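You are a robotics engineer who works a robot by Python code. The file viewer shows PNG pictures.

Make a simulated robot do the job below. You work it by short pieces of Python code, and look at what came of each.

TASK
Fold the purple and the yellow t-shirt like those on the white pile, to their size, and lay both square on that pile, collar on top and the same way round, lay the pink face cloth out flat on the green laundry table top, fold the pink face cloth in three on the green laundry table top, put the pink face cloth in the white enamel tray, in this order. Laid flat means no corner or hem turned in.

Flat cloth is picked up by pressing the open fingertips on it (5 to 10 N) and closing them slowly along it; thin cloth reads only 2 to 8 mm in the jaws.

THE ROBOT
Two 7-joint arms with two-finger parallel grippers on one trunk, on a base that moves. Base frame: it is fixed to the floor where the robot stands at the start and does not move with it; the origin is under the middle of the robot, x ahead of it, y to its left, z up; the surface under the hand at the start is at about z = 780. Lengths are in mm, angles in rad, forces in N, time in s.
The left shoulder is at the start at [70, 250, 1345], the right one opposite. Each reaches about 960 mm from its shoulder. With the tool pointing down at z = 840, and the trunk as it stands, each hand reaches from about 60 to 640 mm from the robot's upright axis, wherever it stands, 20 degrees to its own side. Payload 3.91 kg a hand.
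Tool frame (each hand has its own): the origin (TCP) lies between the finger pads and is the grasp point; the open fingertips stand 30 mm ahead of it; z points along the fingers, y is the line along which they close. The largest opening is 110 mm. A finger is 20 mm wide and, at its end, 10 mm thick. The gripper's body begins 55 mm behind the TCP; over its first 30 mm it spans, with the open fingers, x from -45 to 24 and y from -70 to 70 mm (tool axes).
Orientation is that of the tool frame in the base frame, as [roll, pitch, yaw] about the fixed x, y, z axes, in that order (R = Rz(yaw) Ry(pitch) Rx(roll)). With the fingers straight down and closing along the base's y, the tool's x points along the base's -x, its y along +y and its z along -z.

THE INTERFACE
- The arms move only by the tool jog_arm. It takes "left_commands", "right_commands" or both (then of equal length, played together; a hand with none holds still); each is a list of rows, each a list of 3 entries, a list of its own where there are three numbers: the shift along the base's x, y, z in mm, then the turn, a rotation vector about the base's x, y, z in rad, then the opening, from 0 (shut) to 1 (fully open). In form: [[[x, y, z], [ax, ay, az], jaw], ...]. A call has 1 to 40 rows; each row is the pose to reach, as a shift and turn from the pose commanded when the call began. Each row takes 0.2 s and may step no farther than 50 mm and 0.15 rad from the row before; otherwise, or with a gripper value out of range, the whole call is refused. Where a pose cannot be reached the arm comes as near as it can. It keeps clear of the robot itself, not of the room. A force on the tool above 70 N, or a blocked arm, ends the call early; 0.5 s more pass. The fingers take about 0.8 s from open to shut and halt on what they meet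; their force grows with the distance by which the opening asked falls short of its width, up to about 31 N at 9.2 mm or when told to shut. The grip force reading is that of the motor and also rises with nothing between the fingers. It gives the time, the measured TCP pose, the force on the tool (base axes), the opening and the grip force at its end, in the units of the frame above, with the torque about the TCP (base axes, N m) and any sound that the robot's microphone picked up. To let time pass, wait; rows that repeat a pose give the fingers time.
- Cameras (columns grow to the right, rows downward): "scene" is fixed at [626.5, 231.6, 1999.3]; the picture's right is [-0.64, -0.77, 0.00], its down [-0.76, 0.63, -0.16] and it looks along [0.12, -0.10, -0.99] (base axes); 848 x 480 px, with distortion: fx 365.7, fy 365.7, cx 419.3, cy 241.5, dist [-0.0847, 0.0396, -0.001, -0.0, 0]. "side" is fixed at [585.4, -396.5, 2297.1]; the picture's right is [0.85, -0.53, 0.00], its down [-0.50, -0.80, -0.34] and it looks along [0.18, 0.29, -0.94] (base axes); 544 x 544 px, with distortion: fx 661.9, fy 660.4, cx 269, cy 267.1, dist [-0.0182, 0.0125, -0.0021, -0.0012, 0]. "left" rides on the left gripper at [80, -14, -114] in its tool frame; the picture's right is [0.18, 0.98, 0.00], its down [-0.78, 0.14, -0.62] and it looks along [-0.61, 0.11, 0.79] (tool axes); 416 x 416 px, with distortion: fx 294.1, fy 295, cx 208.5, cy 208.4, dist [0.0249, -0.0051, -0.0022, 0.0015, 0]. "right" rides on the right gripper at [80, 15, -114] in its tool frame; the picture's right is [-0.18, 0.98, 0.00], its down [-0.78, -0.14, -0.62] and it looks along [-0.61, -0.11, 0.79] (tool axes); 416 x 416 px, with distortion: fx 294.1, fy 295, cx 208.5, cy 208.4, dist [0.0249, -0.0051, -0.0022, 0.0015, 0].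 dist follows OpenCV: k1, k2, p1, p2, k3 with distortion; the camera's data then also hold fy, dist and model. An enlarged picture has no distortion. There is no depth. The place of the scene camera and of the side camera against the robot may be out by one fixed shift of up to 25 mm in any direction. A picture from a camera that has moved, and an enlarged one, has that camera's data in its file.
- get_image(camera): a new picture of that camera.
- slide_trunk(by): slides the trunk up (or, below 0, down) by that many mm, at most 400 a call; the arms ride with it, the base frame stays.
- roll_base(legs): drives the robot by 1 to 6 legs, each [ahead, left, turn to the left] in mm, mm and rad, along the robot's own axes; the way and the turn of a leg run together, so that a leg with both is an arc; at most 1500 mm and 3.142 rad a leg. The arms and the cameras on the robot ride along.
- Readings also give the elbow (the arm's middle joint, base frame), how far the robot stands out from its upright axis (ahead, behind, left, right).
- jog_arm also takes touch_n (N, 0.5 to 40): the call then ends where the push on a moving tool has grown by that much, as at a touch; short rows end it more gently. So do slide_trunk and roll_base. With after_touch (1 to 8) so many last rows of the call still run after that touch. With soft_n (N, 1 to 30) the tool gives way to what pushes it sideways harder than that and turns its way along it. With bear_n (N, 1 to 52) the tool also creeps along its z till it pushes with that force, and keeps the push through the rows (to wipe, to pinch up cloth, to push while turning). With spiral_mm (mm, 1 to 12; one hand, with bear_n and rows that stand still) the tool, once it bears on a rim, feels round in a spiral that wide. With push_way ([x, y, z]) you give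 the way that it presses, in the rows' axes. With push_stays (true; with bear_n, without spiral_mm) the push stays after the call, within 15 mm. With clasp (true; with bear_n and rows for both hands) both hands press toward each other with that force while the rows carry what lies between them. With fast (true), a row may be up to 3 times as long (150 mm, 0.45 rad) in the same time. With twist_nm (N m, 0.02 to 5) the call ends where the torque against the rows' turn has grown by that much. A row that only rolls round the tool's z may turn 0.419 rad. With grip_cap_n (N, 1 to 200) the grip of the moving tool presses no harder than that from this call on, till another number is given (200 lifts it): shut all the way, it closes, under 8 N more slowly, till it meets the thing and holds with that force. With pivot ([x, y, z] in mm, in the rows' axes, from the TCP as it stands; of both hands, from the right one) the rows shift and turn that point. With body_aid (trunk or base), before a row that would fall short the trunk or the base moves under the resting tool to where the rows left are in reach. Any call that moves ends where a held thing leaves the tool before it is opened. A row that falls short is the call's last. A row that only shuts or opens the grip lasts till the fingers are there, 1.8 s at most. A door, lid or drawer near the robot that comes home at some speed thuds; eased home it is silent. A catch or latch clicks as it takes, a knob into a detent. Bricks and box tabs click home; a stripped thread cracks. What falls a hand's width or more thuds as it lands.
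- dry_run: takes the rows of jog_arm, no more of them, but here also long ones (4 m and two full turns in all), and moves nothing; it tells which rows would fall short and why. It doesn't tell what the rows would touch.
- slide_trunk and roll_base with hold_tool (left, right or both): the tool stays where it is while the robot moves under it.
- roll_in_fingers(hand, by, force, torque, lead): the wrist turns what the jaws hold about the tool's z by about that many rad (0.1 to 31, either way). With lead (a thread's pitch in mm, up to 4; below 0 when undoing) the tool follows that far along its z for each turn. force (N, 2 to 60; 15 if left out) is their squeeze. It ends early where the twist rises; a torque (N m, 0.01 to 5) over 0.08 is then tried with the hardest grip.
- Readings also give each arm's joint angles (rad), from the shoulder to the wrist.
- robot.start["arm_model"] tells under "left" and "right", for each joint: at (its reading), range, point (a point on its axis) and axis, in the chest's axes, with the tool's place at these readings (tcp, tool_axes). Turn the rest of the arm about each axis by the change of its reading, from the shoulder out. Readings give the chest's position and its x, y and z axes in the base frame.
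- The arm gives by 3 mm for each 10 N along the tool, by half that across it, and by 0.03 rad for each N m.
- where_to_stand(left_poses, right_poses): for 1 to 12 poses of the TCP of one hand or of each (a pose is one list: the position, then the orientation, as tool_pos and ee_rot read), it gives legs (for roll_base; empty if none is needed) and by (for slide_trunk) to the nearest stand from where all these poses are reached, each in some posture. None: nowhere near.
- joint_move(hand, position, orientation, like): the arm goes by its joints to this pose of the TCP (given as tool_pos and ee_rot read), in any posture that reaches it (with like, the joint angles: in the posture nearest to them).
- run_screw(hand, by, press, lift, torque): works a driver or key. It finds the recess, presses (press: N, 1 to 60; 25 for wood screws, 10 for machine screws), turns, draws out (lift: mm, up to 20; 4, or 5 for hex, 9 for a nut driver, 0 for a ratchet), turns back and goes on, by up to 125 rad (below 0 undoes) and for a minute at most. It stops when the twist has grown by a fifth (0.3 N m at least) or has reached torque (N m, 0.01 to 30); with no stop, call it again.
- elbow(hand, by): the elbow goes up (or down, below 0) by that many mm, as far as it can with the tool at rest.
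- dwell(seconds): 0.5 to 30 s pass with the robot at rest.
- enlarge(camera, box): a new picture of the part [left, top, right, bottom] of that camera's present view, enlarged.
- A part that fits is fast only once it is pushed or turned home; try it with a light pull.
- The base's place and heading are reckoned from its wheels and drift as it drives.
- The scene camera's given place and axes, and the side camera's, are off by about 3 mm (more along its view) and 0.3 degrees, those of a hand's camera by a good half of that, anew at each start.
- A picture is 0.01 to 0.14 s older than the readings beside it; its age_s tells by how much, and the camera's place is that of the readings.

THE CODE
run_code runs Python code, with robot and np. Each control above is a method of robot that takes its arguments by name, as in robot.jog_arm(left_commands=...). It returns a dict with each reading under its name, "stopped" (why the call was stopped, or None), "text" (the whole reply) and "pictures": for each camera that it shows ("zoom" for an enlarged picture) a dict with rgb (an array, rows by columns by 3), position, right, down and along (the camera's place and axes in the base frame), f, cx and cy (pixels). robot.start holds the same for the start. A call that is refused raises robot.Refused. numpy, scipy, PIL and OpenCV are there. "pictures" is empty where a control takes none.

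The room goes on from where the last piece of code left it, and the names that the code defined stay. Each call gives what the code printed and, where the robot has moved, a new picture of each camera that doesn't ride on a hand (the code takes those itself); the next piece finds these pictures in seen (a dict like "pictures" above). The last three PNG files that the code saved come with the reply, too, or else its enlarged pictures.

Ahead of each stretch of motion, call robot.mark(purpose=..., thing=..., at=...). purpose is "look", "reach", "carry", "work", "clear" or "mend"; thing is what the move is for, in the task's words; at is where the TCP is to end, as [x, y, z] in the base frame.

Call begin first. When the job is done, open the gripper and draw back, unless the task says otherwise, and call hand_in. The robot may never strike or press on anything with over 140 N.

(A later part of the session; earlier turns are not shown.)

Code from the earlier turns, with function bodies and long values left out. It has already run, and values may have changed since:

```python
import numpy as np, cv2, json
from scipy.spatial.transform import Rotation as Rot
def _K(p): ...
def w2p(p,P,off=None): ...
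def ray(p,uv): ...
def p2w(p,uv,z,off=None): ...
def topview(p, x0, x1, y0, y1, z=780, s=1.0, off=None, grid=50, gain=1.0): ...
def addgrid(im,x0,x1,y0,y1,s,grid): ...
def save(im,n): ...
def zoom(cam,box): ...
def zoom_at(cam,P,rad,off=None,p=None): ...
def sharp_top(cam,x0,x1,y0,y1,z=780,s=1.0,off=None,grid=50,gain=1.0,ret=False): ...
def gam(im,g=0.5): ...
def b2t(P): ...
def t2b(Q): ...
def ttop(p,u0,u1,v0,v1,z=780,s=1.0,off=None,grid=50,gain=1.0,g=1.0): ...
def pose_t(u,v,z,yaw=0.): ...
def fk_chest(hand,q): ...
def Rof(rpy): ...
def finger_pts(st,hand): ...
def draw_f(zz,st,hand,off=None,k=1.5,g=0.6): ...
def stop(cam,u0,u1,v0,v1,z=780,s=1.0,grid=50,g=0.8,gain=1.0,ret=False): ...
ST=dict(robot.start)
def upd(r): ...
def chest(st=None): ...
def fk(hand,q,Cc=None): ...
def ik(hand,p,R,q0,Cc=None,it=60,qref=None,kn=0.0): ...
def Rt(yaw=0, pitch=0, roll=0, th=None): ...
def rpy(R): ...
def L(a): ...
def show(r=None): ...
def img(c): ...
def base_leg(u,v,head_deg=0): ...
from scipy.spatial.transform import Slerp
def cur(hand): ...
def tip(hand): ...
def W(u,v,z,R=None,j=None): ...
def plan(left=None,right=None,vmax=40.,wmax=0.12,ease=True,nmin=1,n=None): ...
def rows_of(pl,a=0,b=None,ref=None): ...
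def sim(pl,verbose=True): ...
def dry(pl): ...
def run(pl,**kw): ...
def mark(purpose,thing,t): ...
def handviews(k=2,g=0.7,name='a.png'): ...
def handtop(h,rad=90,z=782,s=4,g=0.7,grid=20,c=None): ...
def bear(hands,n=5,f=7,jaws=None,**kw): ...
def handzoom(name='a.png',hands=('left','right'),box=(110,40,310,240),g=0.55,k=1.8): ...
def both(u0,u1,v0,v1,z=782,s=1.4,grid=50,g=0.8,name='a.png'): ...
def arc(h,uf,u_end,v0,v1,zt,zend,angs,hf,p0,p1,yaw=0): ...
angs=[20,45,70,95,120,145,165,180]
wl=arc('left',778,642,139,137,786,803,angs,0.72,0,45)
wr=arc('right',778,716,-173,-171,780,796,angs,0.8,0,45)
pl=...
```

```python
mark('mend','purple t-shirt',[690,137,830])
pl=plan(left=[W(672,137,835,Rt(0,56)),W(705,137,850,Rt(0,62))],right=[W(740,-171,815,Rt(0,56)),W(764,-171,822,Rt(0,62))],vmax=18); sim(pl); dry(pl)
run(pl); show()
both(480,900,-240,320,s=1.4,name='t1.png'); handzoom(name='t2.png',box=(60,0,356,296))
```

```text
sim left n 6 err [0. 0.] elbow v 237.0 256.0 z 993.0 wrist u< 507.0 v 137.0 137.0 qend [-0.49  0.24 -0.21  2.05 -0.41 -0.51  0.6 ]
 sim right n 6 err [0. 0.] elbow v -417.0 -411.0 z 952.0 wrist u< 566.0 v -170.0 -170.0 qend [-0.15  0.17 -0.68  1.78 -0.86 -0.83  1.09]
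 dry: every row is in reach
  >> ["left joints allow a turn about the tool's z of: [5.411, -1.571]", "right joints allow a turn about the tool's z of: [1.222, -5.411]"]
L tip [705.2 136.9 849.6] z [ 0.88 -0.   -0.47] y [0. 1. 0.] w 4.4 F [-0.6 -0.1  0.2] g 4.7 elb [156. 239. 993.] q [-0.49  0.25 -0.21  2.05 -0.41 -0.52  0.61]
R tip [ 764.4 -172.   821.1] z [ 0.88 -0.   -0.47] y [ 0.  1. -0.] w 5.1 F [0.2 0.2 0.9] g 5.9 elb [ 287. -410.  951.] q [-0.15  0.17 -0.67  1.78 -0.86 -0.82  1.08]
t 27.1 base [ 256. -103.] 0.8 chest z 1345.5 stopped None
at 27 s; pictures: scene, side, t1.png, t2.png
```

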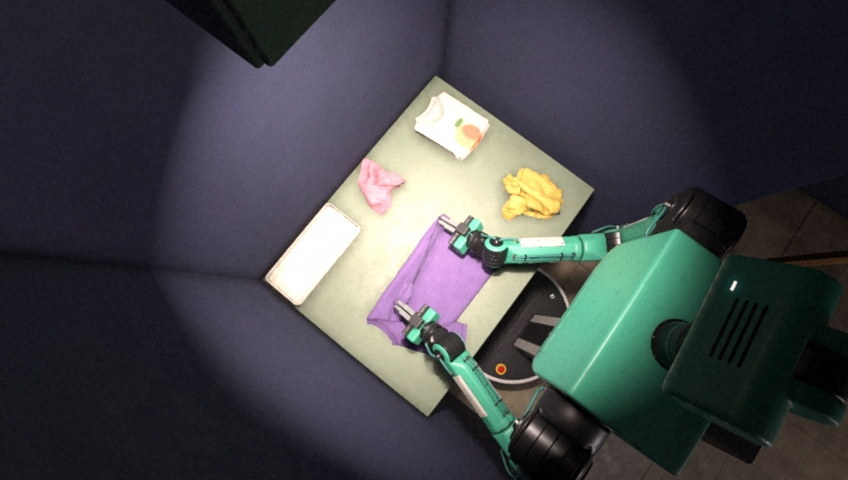

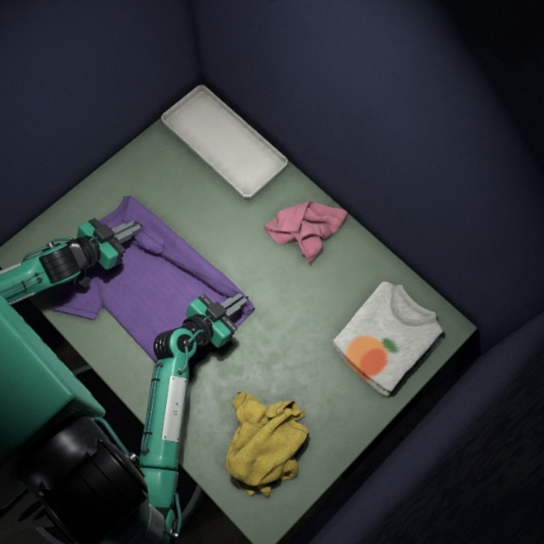

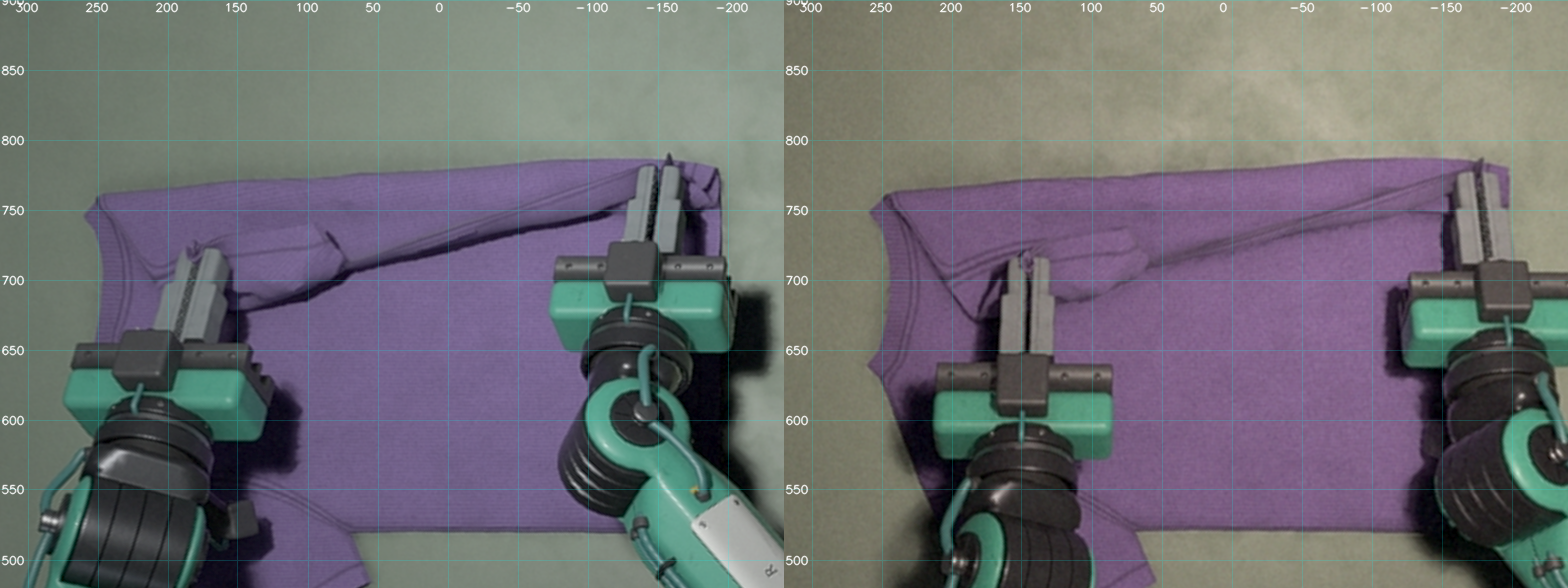

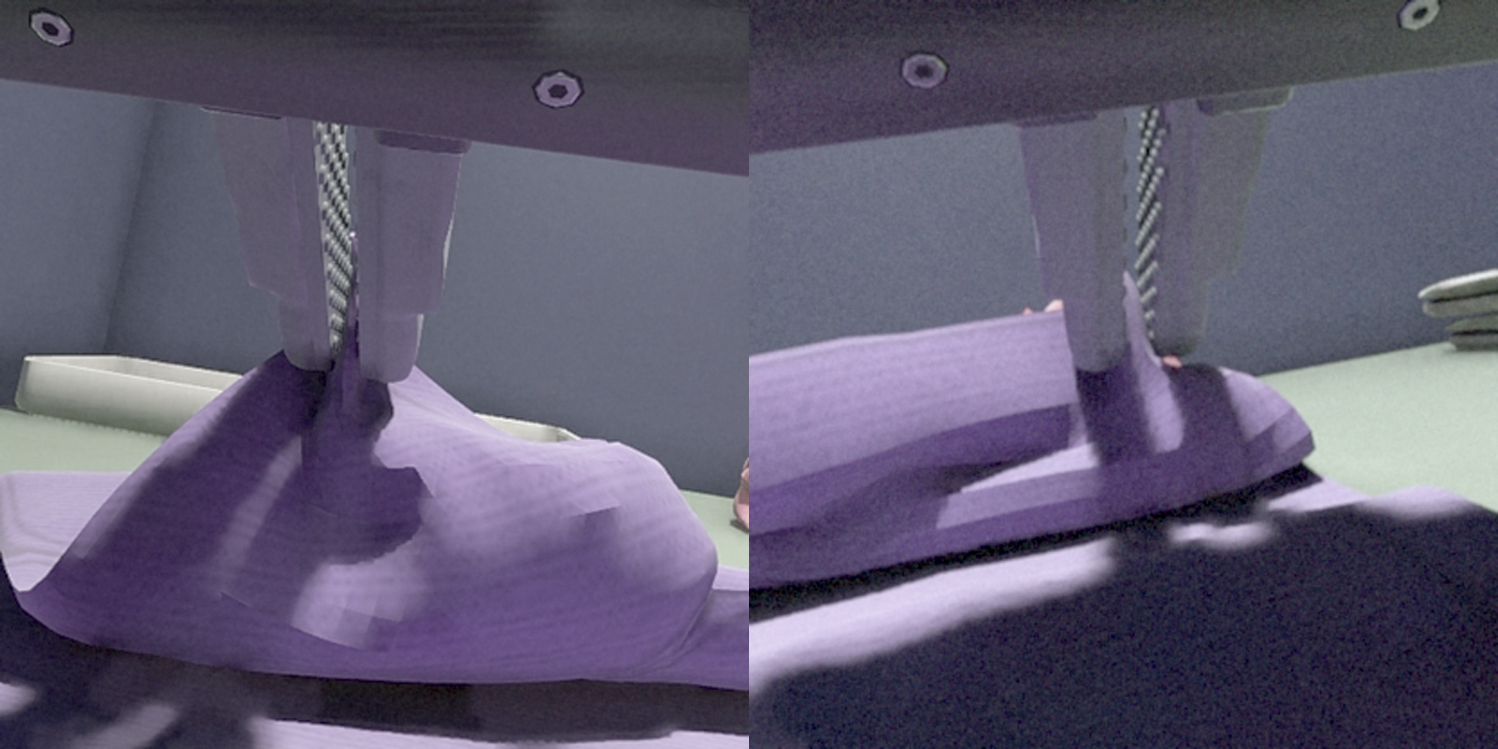

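```python
pl=plan(left=[W(750,142,880,Rt(0,55)),W(805,147,890,Rt(0,45))],right=[W(766,-168,822,Rt(0,62)),W(768,-165,822,Rt(0,62))],vmax=25); sim(pl); dry(pl)
run(pl); show()
both(480,900,-240,320,s=1.4,name='t1.png')
```

```text
sim left n 6 err [0.01 0.  ] elbow v 250.0 292.0 z 973.0 wrist u< 645.0 v 138.0 147.0 qend [-0.06  0.39 -0.31  2.02  0.03 -1.1   0.47]
 sim right n 6 err [0. 0.] elbow v -409.0 -404.0 z 951.0 wrist u< 570.0 v -171.0 -165.0 qend [-0.14  0.15 -0.67  1.76 -0.86 -0.82  1.08]
 dry: every row is in reach
  >> ["left joints allow a turn about the tool's z of: [5.236, -1.396]", "right joints allow a turn about the tool's z of: [1.222, -5.585]"]
L tip [804.2 147.1 890.2] z [ 0.71  0.   -0.7 ] y [-0.01  1.   -0.  ] w 4.4 F [-0.9  0.1 -0.3] g 5.1 elb [313. 289. 972.] q [-0.07  0.38 -0.3   2.03  0.02 -1.1   0.47]
R tip [ 768.1 -165.   822.4] z [ 0.88 -0.   -0.47] y [ 0.  1. -0.] w 5.1 F [0.4 0.2 0.7] g 5.9 elb [ 293. -407.  951.] q [-0.13  0.16 -0.69  1.77 -0.86 -0.84  1.09]
t 28.9 base [ 256. -103.] 0.8 chest z 1345.6 stopped None
at 29 s; pictures: scene, side, t1.png
```

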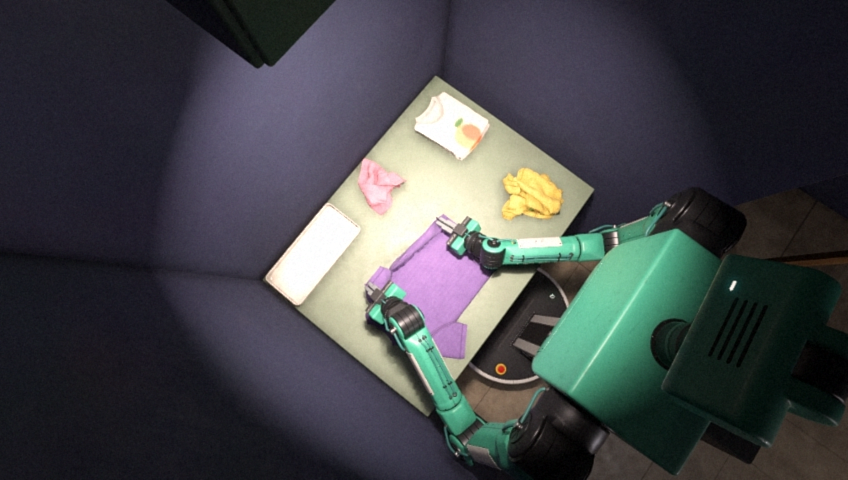

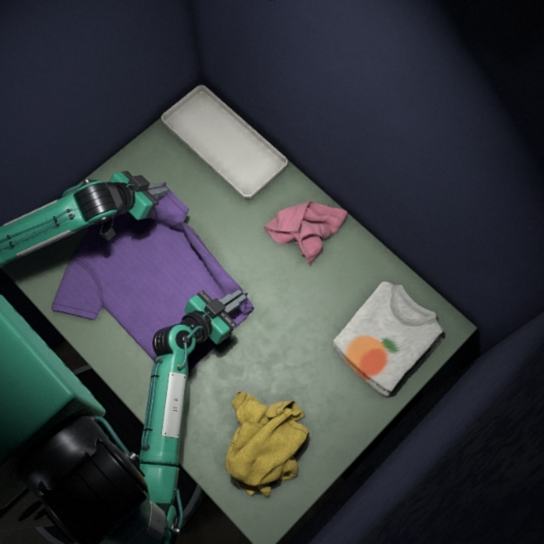

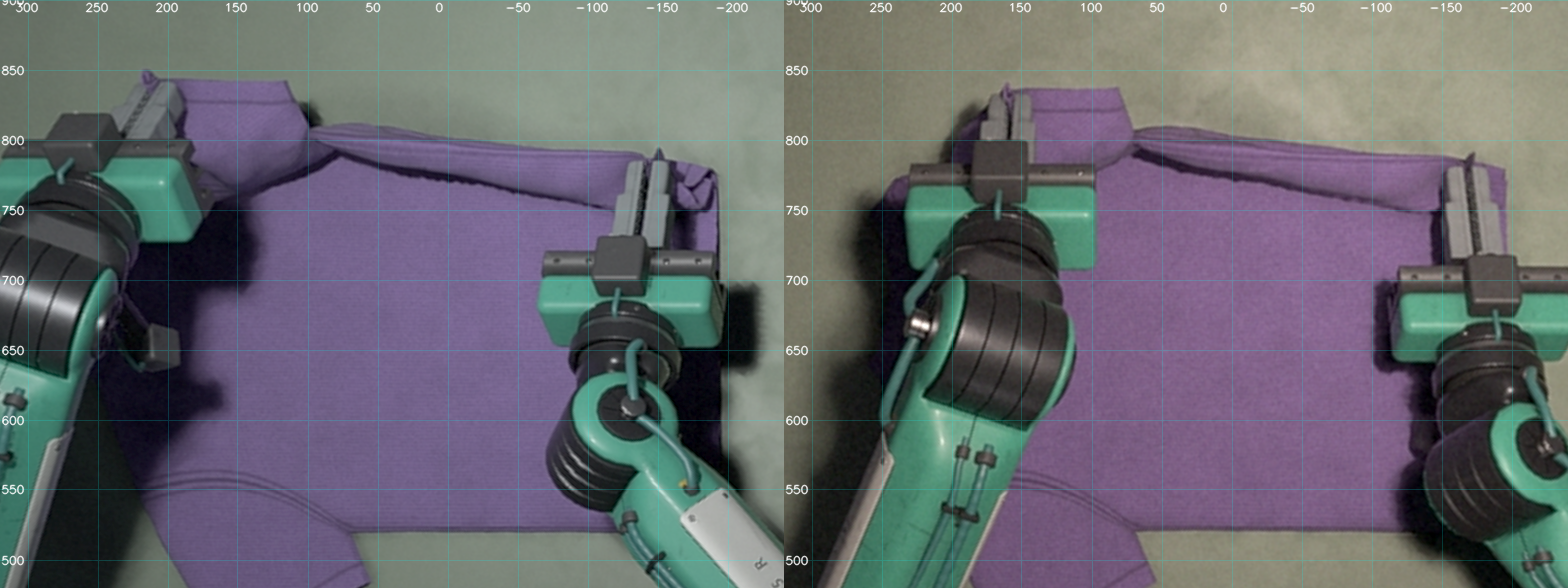

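```python
mark('work','purple t-shirt',[680,150,825])
pl=plan(left=[W(762,150,866,Rt(0,52)),W(718,151,842,Rt(0,57)),W(680,151,810,Rt(0,57))],right=[W(765,-164,819,Rt(0,61)),W(761,-164,814,Rt(0,59)),W(757,-164,808,Rt(0,57))],vmax=22); sim(pl); dry(pl)
run(pl); show()
both(480,900,-240,320,s=1.4,name='t1.png'); handzoom(name='t2.png',box=(60,0,356,296))
```

```text
sim left n 9 err [0. 0.] elbow v 254.0 291.0 z 973.0 wrist u< 633.0 v 148.0 152.0 qend [-0.52  0.29 -0.21  2.01 -0.37 -0.51  0.62]
 sim right n 9 err [0.02 0.  ] elbow v -407.0 -406.0 z 951.0 wrist u< 570.0 v -164.0 -163.0 qend [-0.13  0.16 -0.69  1.77 -0.76 -0.89  1.02]
 dry: every row is in reach
  >> ["left joints allow a turn about the tool's z of: [5.411, -1.745]", "right joints allow a turn about the tool's z of: [1.047, -5.585]"]
L tip [680.8 150.7 809.8] z [ 0.84  0.   -0.55] y [0.   1.   0.01] w 4.4 F [-0.4 -0.1  0.4] g 4.7 elb [ 145.  248. 1001.] q [-0.52  0.28 -0.2   2.   -0.37 -0.51  0.6 ]
R tip [ 757.  -164.1  807.4] z [ 0.84 -0.   -0.54] y [0. 1. 0.] w 5.1 F [0.1 0.2 1. ] g 6.5 elb [ 292. -406.  951.] q [-0.14  0.16 -0.69  1.77 -0.77 -0.88  1.03]
t 31.2 base [ 256. -103.] 0.8 chest z 1345.8 stopped None
at 31 s; pictures: scene, side, t1.png, t2.png
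```

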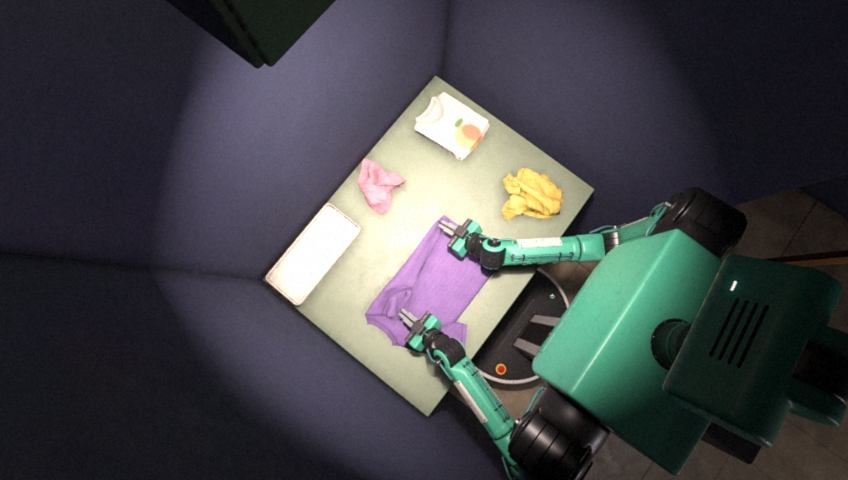

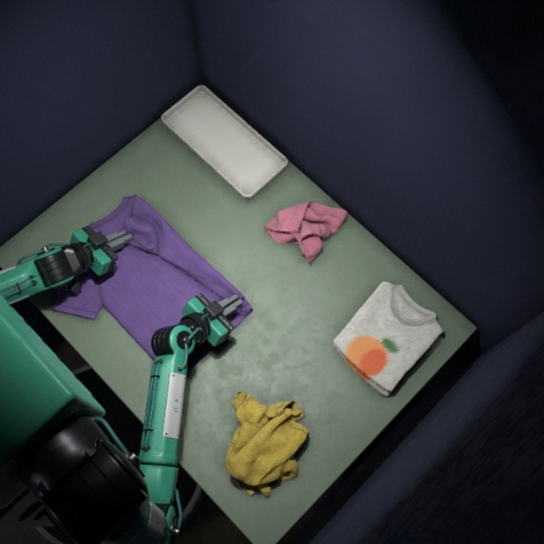

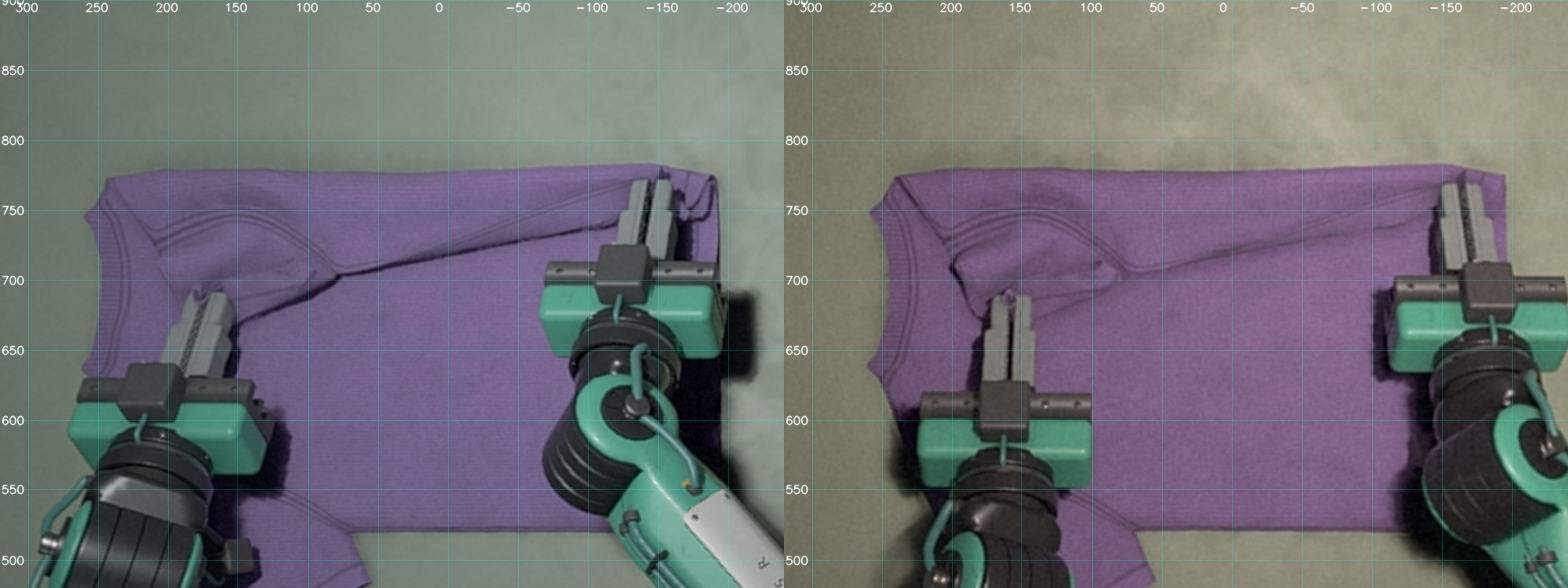

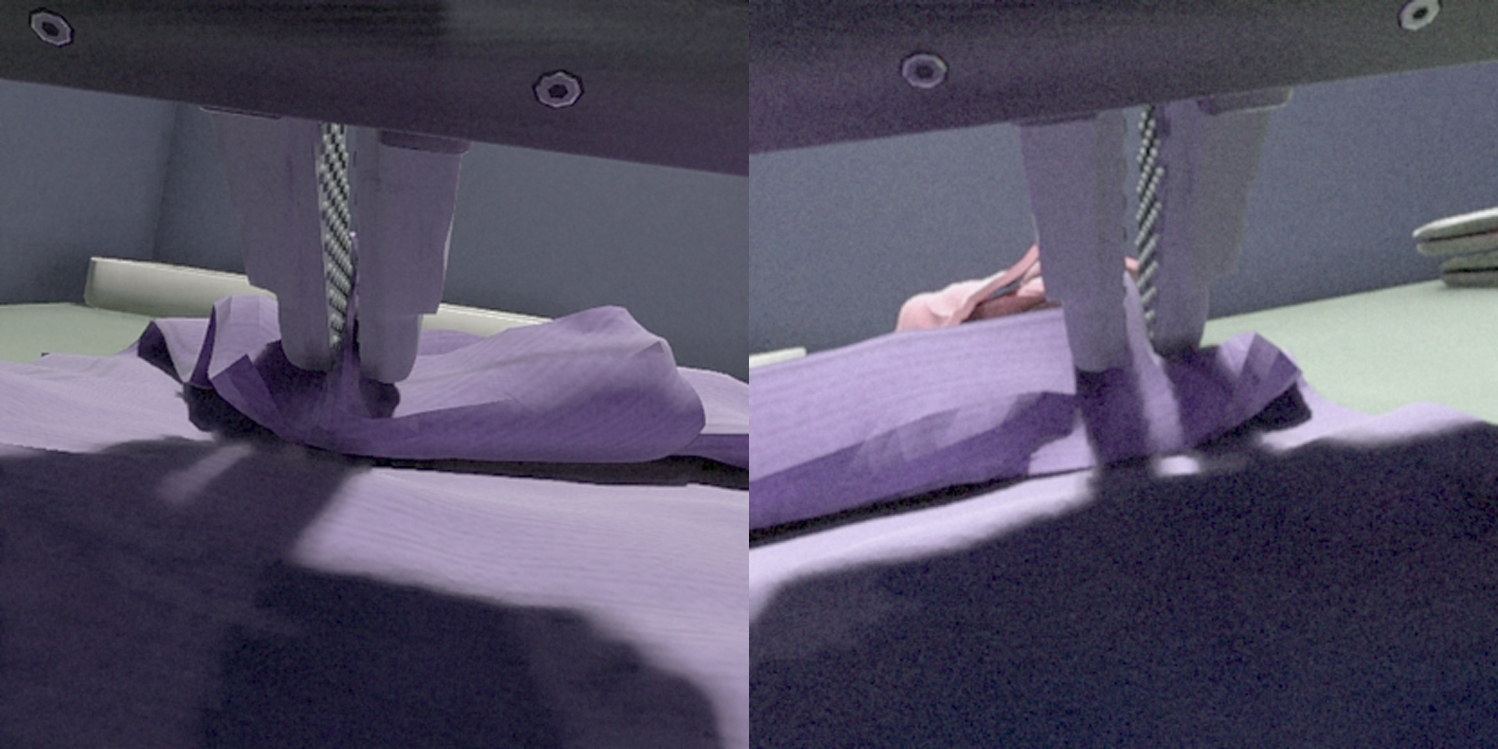

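```python
mark('clear','purple t-shirt',[600,145,860])
pl=plan(left=[W(679,151,810,None,30),W(655,150,818,Rt(0,54),34),W(590,146,840,Rt(0,45),34)],right=[W(756,-164,808,None,30),W(732,-166,816,Rt(0,54),34),W(660,-170,838,Rt(0,45),34)],vmax=30); sim(pl)
# give the jaws time to open before drawing back
for h in pl:
    tcp,rr,jj=pl[h]; p,R=cur(h)
    pl[h]=(np.r_[[p],tcp],np.r_[[R],rr],np.r_[30,np.maximum(jj,30)])
run(pl); show()
both(400,900,-240,320,s=1.4,name='t1.png'); handviews(name='t2.png',k=1.8)
```

```text
sim left n 6 err [0. 0.] elbow v 249.0 282.0 z 1001.0 wrist u< 493.0 v 146.0 151.0 qend [-0.7   0.37 -0.22  2.26 -0.27 -0.78  0.56]
 sim right n 6 err [0. 0.] elbow v -424.0 -406.0 z 951.0 wrist u< 568.0 v -170.0 -164.0 qend [-0.28  0.21 -0.72  2.05 -0.6  -1.15  0.84]
  >> ["left joints allow a turn about the tool's z of: [5.236, -1.571]", "right joints allow a turn about the tool's z of: [1.047, -5.585]"]
L tip [589.5 146.7 840.4] z [ 0.71 -0.   -0.71] y [-0.  1. -0.] w 34.5 F [-0.5  0.   0.3] g 0.0 elb [  94.  286. 1048.] q [-0.7   0.38 -0.23  2.26 -0.27 -0.78  0.58]
R tip [ 659.5 -169.4  839.1] z [ 0.71  0.01 -0.71] y [-0.    1.    0.01] w 34.0 F [0.3 0.  0.4] g 0.1 elb [ 238. -427.  963.] q [-0.28  0.21 -0.73  2.06 -0.59 -1.15  0.85]
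t 33.5 base [ 256. -103.] 0.8 chest z 1345.3 stopped None
at 33 s; pictures: scene, side, t1.png, t2.png
```

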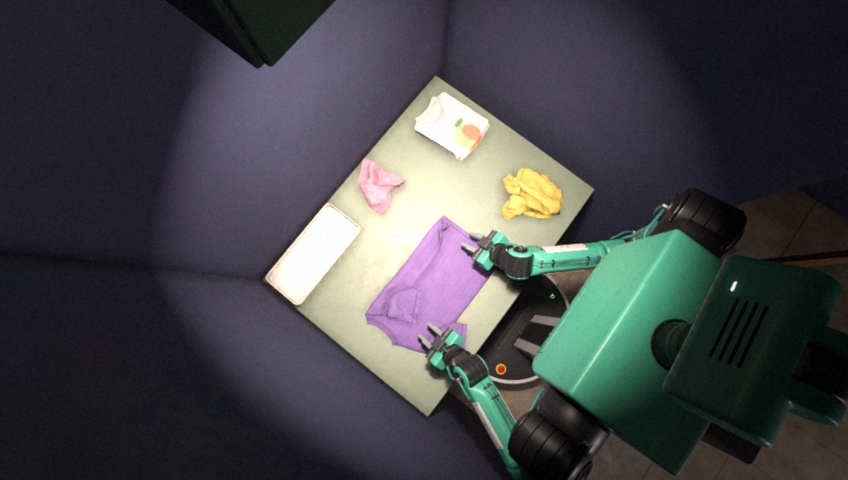

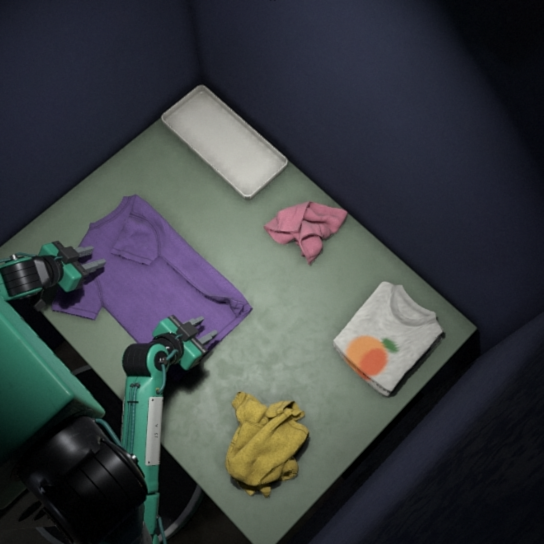

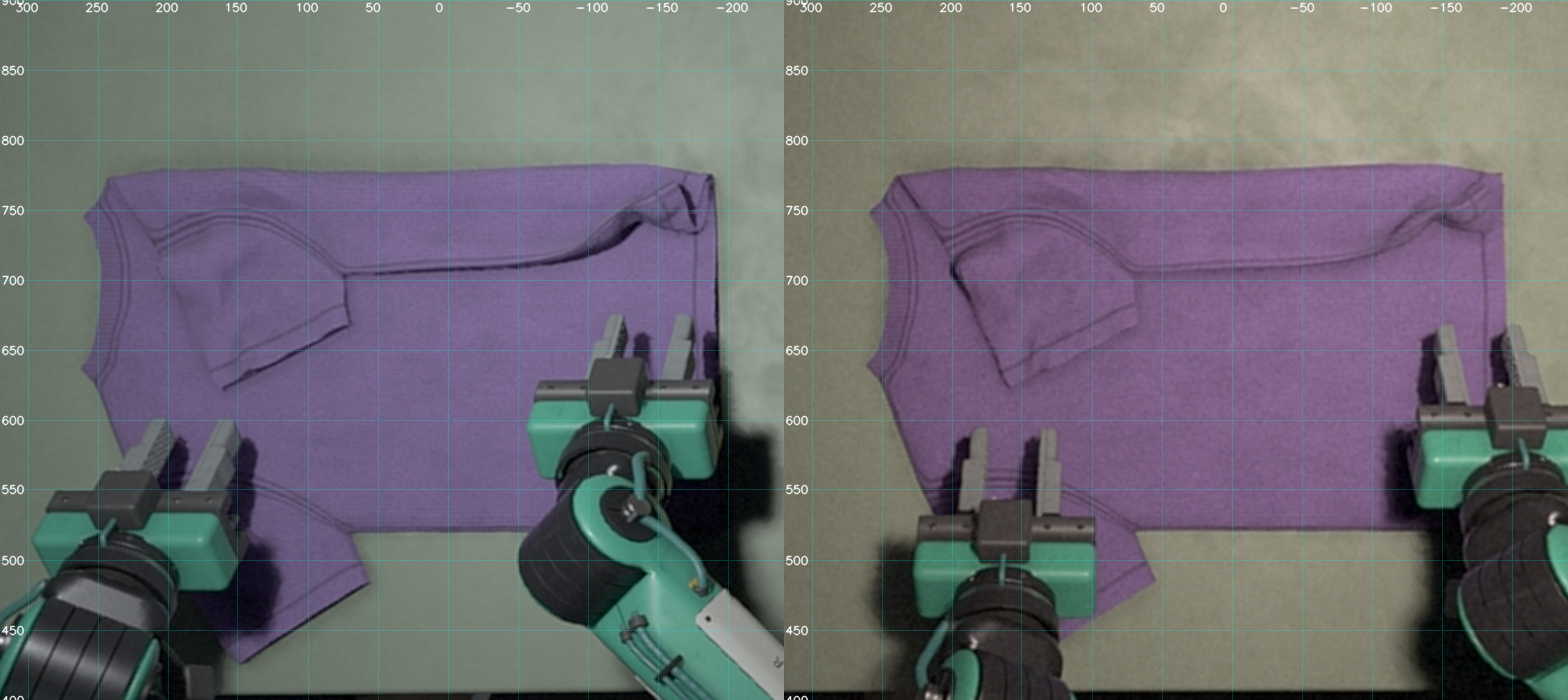

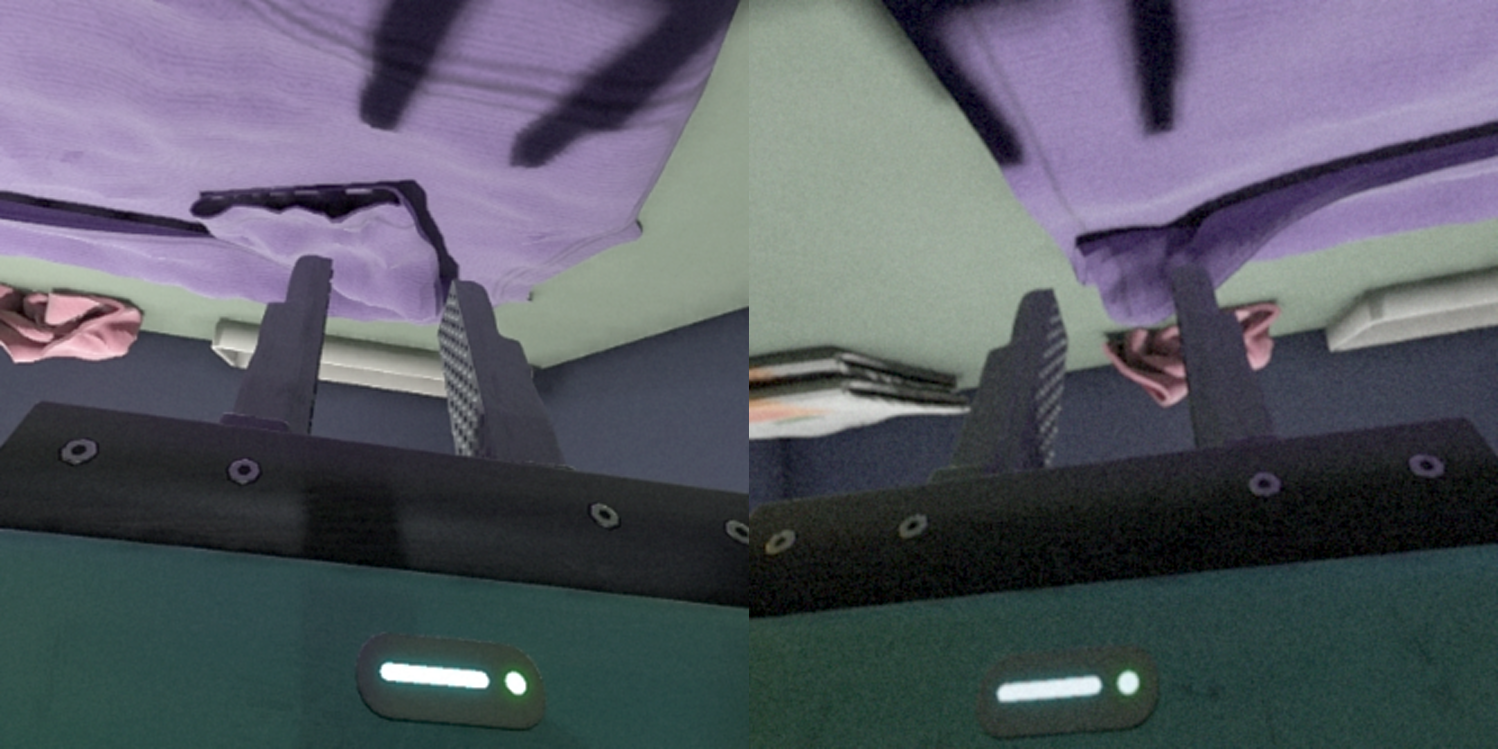

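```python
def close(c,rad=80,z=790,name='t1.png',s=None,grid=20):
    s=s or 380/rad
    both(c[0]-rad,c[0]+rad,c[1]-rad,c[1]+rad,z=z,s=s,grid=grid,name=name)
close((745,-140),80)
handzoom(name='t2.png',hands=('right',),box=(160,100,300,200),k=2)
```

```text
at 33 s; pictures: t1.png, t2.png
```

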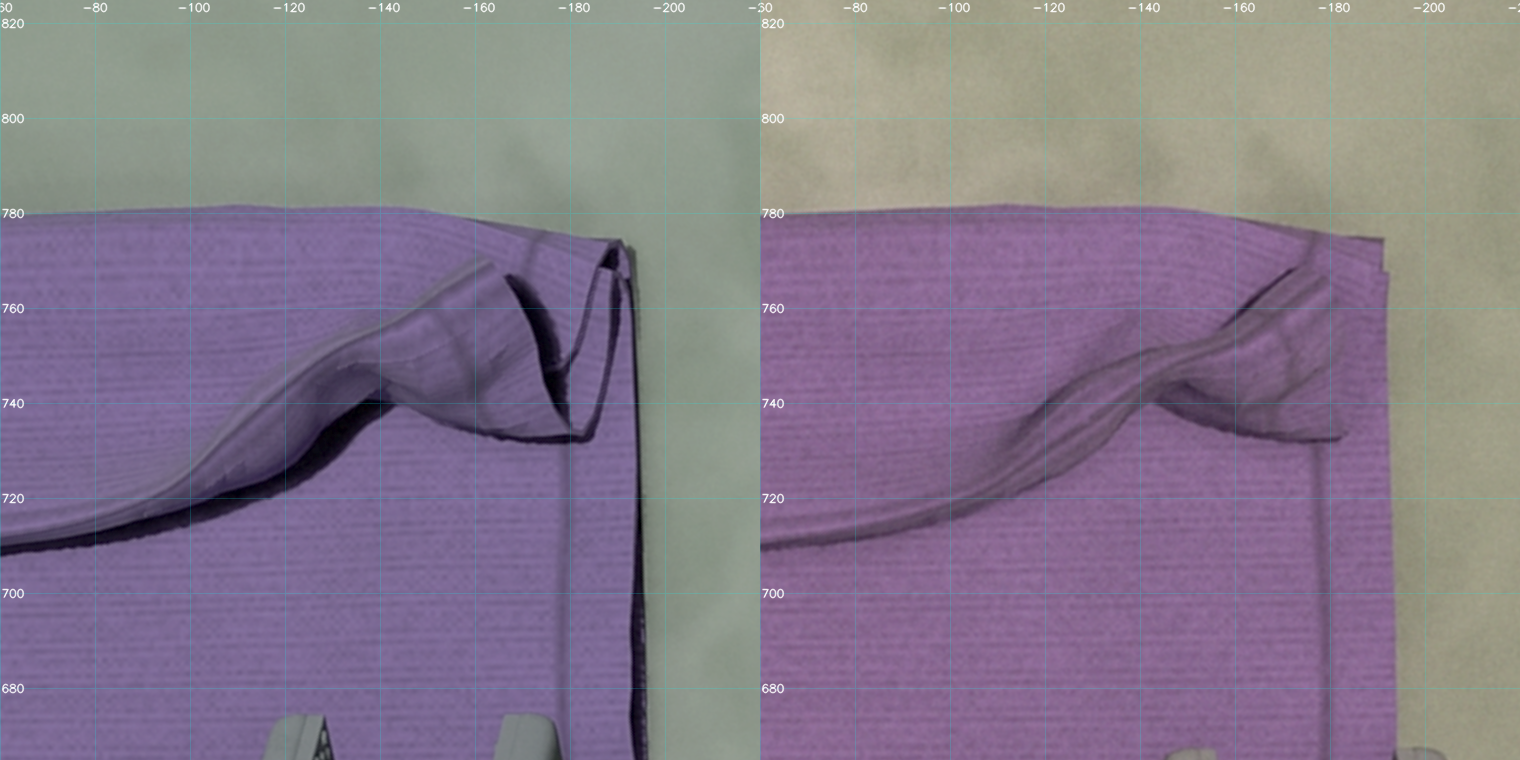

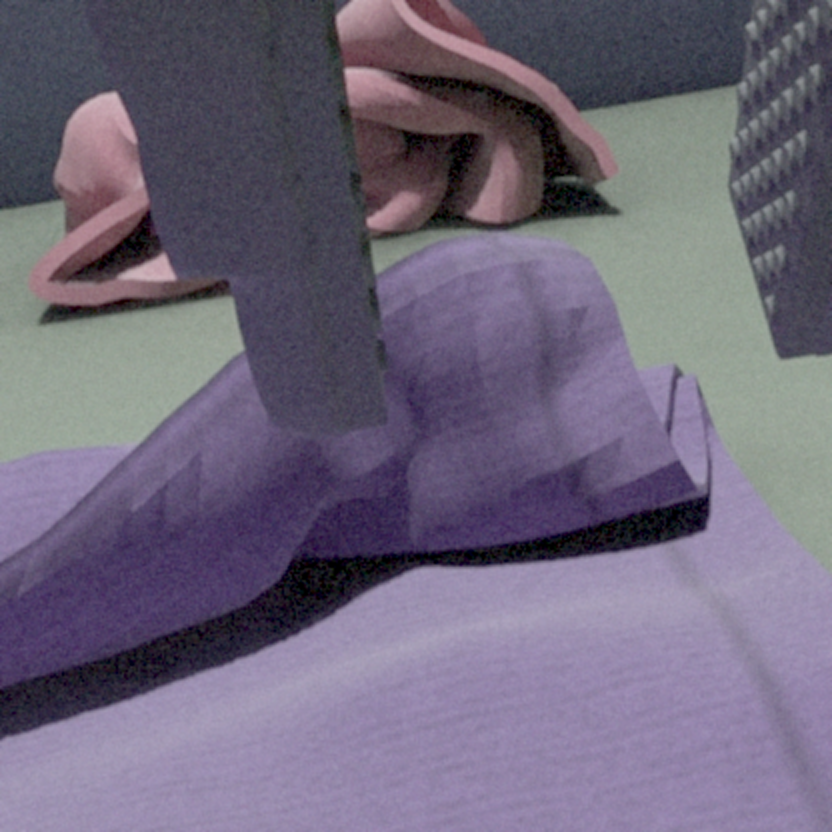

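```python
def try_path(h,ws,dz=0,q=None,Cc=None,n=6,verbose=True):
    C,c=Cc or chest(); Cc=(C,c+np.array([0,0,dz]))
    q=np.array(ST[h+'_joint angles']) if q is None else q
    p0,R0_,_,_=fk(h,q,Cc)
    for (t,R,j) in ws:
        p1=t2b(t)-30*R[:,2]; sl=Slerp([0,1],Rot.from_matrix([R0_,R]))
        for a in np.linspace(0,1,n+1)[1:]:
            q,e1,e2,pts=ik(h,p0+(p1-p0)*a,sl(a).as_matrix(),q,Cc,it=30)
        p0,R0_=p1,R
        if verbose: print(h[0],t,'err',round(e1,1),round(e2,2),'elb',b2t(pts[3]).round(),'wr',b2t(pts[5]).round(),q.round(2))
    return q
for dz in (0,150):
    print('dz',dz)
    try_path('left',[W(455,140,790,Rt(0,35)),W(590,140,885,Rt(0,0)),W(700,140,810,Rt(0,-35))],dz)
    try_path('right',[W(795,-168,803,Rt(0,15)),W(530,-172,785,Rt(0,35)),W(595,-172,830,Rt(0,0)),W(630,-172,805,Rt(0,-35))],dz)
```

```text
dz 0
l [455. 140. 790.] err 0.0 0.0 elb [  15.  273. 1116.] wr [329. 140. 970.] [-0.97  0.35 -0.23  2.23 -0.37 -0.68  0.62]
l [590. 140. 885.] err 0.2 0.0 elb [276. 285. 972.] wr [ 590.  140. 1105.] [-0.16  0.37 -0.25  2.27  0.34 -1.99  0.45]
l [700. 140. 810.] err 0.2 0.0 elb [ 508.  323. 1041.] wr [826. 140. 990.] [ 0.52  0.49 -0.81  1.38  1.04 -1.99  0.61]
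r [ 795. -168.  803.] err 0.0 0.0 elb [ 424. -356.  958.] wr [ 738. -168. 1016.] [ 0.2   0.03 -0.52  1.62 -0.   -1.56  0.53]
r [ 530. -172.  785.] err 0.0 0.0 elb [ 155. -445.  995.] wr [ 404. -172.  965.] [-0.49  0.26 -0.79  2.07 -0.65 -1.15  0.93]
r [ 595. -172.  830.] err 0.0 0.0 elb [ 292. -359.  947.] wr [ 595. -172. 1050.] [-0.13  0.04 -0.55  2.03 -0.04 -1.91  0.55]
r [ 630. -172.  805.] err 0.1 0.0 elb [ 499. -438.  995.] wr [ 756. -172.  985.] [ 0.42  0.26 -0.88  1.5   0.96 -1.99  0.94]
dz 150
l [455. 140. 790.] err 0.0 0.0 elb [  54.  223. 1204.] wr [329. 140. 970.] [-0.79  0.21 -0.22  1.75 -0.46 -0.39  0.67]
l [590. 140. 885.] err 0.0 0.0 elb [ 254.  295. 1129.] wr [ 590.  140. 1105.] [-0.22  0.4  -0.37  1.92  0.28 -1.56  0.45]
l [700. 140. 810.] err 0.0 0.0 elb [ 494.  206. 1141.] wr [826. 140. 990.] [ 0.42  0.17 -0.45  0.86  0.47 -1.8   0.21]
r [ 795. -168.  803.] err 0.0 0.0 elb [ 432. -354. 1110.] wr [ 738. -168. 1016.] [ 0.23  0.03 -0.59  1.19  0.01 -1.15  0.6 ]
r [ 530. -172.  785.] err 0.0 0.0 elb [ 171. -409. 1130.] wr [ 404. -172.  965.] [-0.44  0.16 -0.7   1.6  -0.78 -0.8   1.13]
r [ 595. -172.  830.] err 0.0 0.0 elb [ 295. -384. 1098.] wr [ 595. -172. 1050.] [-0.12  0.1  -0.59  1.65  0.02 -1.5   0.62]
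r [ 630. -172.  805.] err 0.0 0.0 elb [ 443. -321. 1115.] wr [ 756. -172.  985.] [ 0.25 -0.06 -0.45  1.01  0.32 -1.82  0.44]
at 33 s; pictures: none, as the robot has not moved
```

```python
mark('mend','purple t-shirt',[695,-168,825])
pl=plan(right=[W(740,-168,843,Rt(0,25),16),W(790,-168,832,Rt(0,15),14),W(790,-168,802,Rt(0,15)),W(745,-168,798,Rt(0,20)),W(695,-168,796,Rt(0,25)),W(650,-171,822,Rt(0,32),30)],vmax=25); sim(pl); dry(pl)
run(pl); show()
close((745,-140),80)
```

```text
sim right n 16 err [0.02 0.  ] elbow v -423.0 -352.0 z 947.0 wrist u< 729.0 v -171.0 -168.0 qend [-0.23  0.17 -0.68  2.05 -0.38 -1.34  0.71]
 dry: every row is in reach
  >> ["right joints allow a turn about the tool's z of: [0.873, -5.585]"]
L tip [589.6 146.6 840.5] z [ 0.71 -0.   -0.71] y [-0.  1. -0.] w 34.5 F [-0.2  0.1  0.4] g 0.0 elb [  94.  286. 1048.] q [-0.7   0.38 -0.23  2.26 -0.27 -0.78  0.58]
R tip [ 650.2 -171.4  821.2] z [ 0.53 -0.   -0.85] y [-0.  1. -0.] w 31.1 F [ 0.3 -0.2  0. ] g 0.0 elb [ 253. -409.  956.] q [-0.23  0.17 -0.68  2.05 -0.38 -1.34  0.71]
t 37.3 base [ 256. -103.] 0.8 chest z 1345.2 stopped None
at 37 s; pictures: scene, side, t1.png
```

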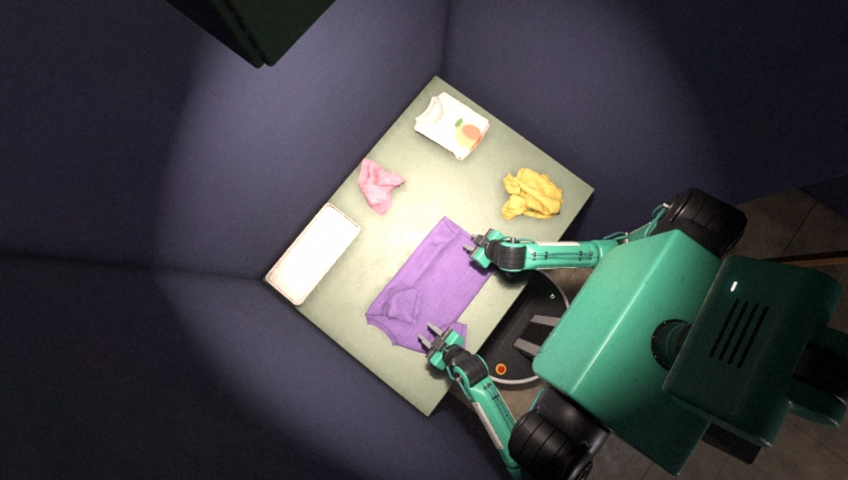

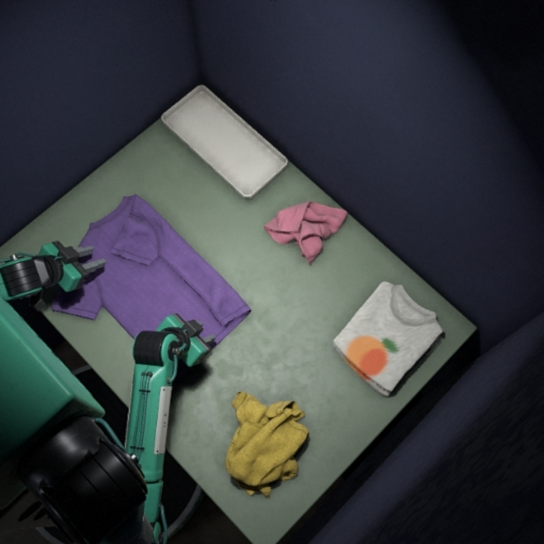

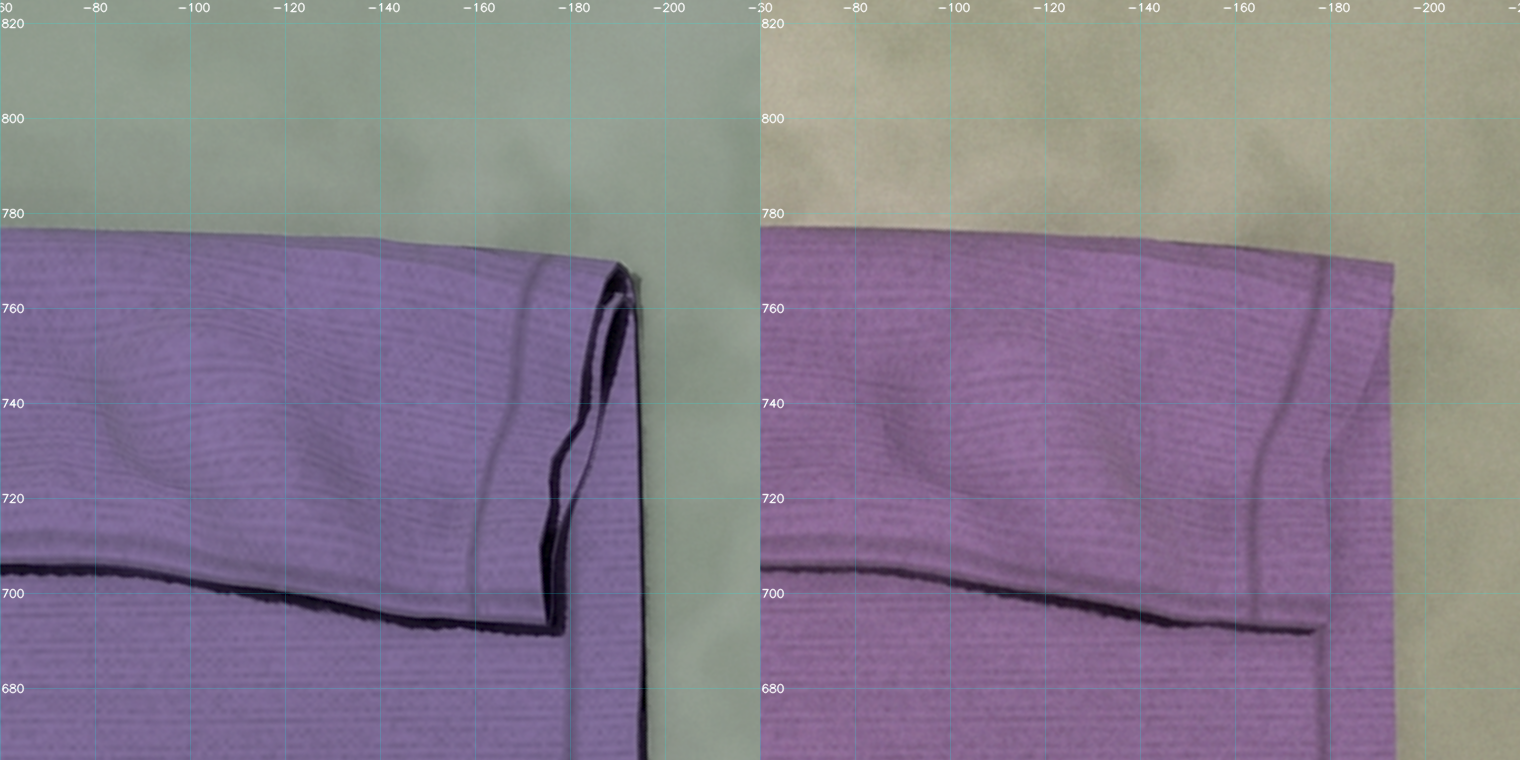

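```python
mark('reach','purple t-shirt',[445,137,815])
r=upd(robot.slide_trunk(by=150,hold_tool='both')); show()
pl=plan(left=[W(457,137,806,Rt(0,35),32)],right=[W(535,-173,800,Rt(0,35),32)],vmax=35); sim(pl); dry(pl)
run(pl); show()
save(np.hstack([handtop('left'),handtop('right')]),'t1.png')
```

```text
L tip [589.8 146.2 840.2] z [ 0.71 -0.   -0.7 ] y [-0.  1. -0.] w 34.5 F [-0.5  0.   0.5] g 0.1 elb [ 116.  236. 1164.] q [-0.6   0.25 -0.23  1.8  -0.41 -0.43  0.66]
R tip [ 650.1 -171.   821. ] z [ 0.53  0.   -0.85] y [-0.  1. -0.] w 31.1 F [0.3 0.  0.4] g 0.0 elb [ 260. -403. 1104.] q [-0.22  0.15 -0.67  1.63 -0.45 -0.96  0.87]
t 40.2 base [ 256. -103.] 0.8 chest z 1494.8 stopped None
 sim left n 5 err [0. 0.] elbow v 226.0 236.0 z 1169.0 wrist u< 417.0 v 136.0 145.0 qend [-0.81  0.22 -0.22  1.81 -0.46 -0.42  0.66]
 sim right n 5 err [0. 0.] elbow v -412.0 -404.0 z 1106.0 wrist u< 515.0 v -173.0 -172.0 qend [-0.46  0.17 -0.69  1.66 -0.75 -0.83  1.09]
 dry: every row is in reach
  >> ["left joints allow a turn about the tool's z of: [5.411, -1.92]", "right joints allow a turn about the tool's z of: [1.222, -5.411]"]
L tip [456.2 136.7 806.1] z [ 0.57 -0.   -0.82] y [-0.  1. -0.] w 31.5 F [-0.3  0.2 -0.1] g 0.1 elb [  50.  224. 1213.] q [-0.81  0.22 -0.22  1.8  -0.45 -0.41  0.65]
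R tip [ 535.5 -173.3  799.6] z [ 0.57 -0.   -0.82] y [-0.  1. -0.] w 31.1 F [0.6 0.3 0.3] g 0.1 elb [ 172. -413. 1132.] q [-0.45  0.17 -0.7   1.65 -0.75 -0.83  1.09]
t 42.5 base [ 256. -103.] 0.8 chest z 1495.4 stopped None
at 42 s; pictures: scene, side, t1.png
```

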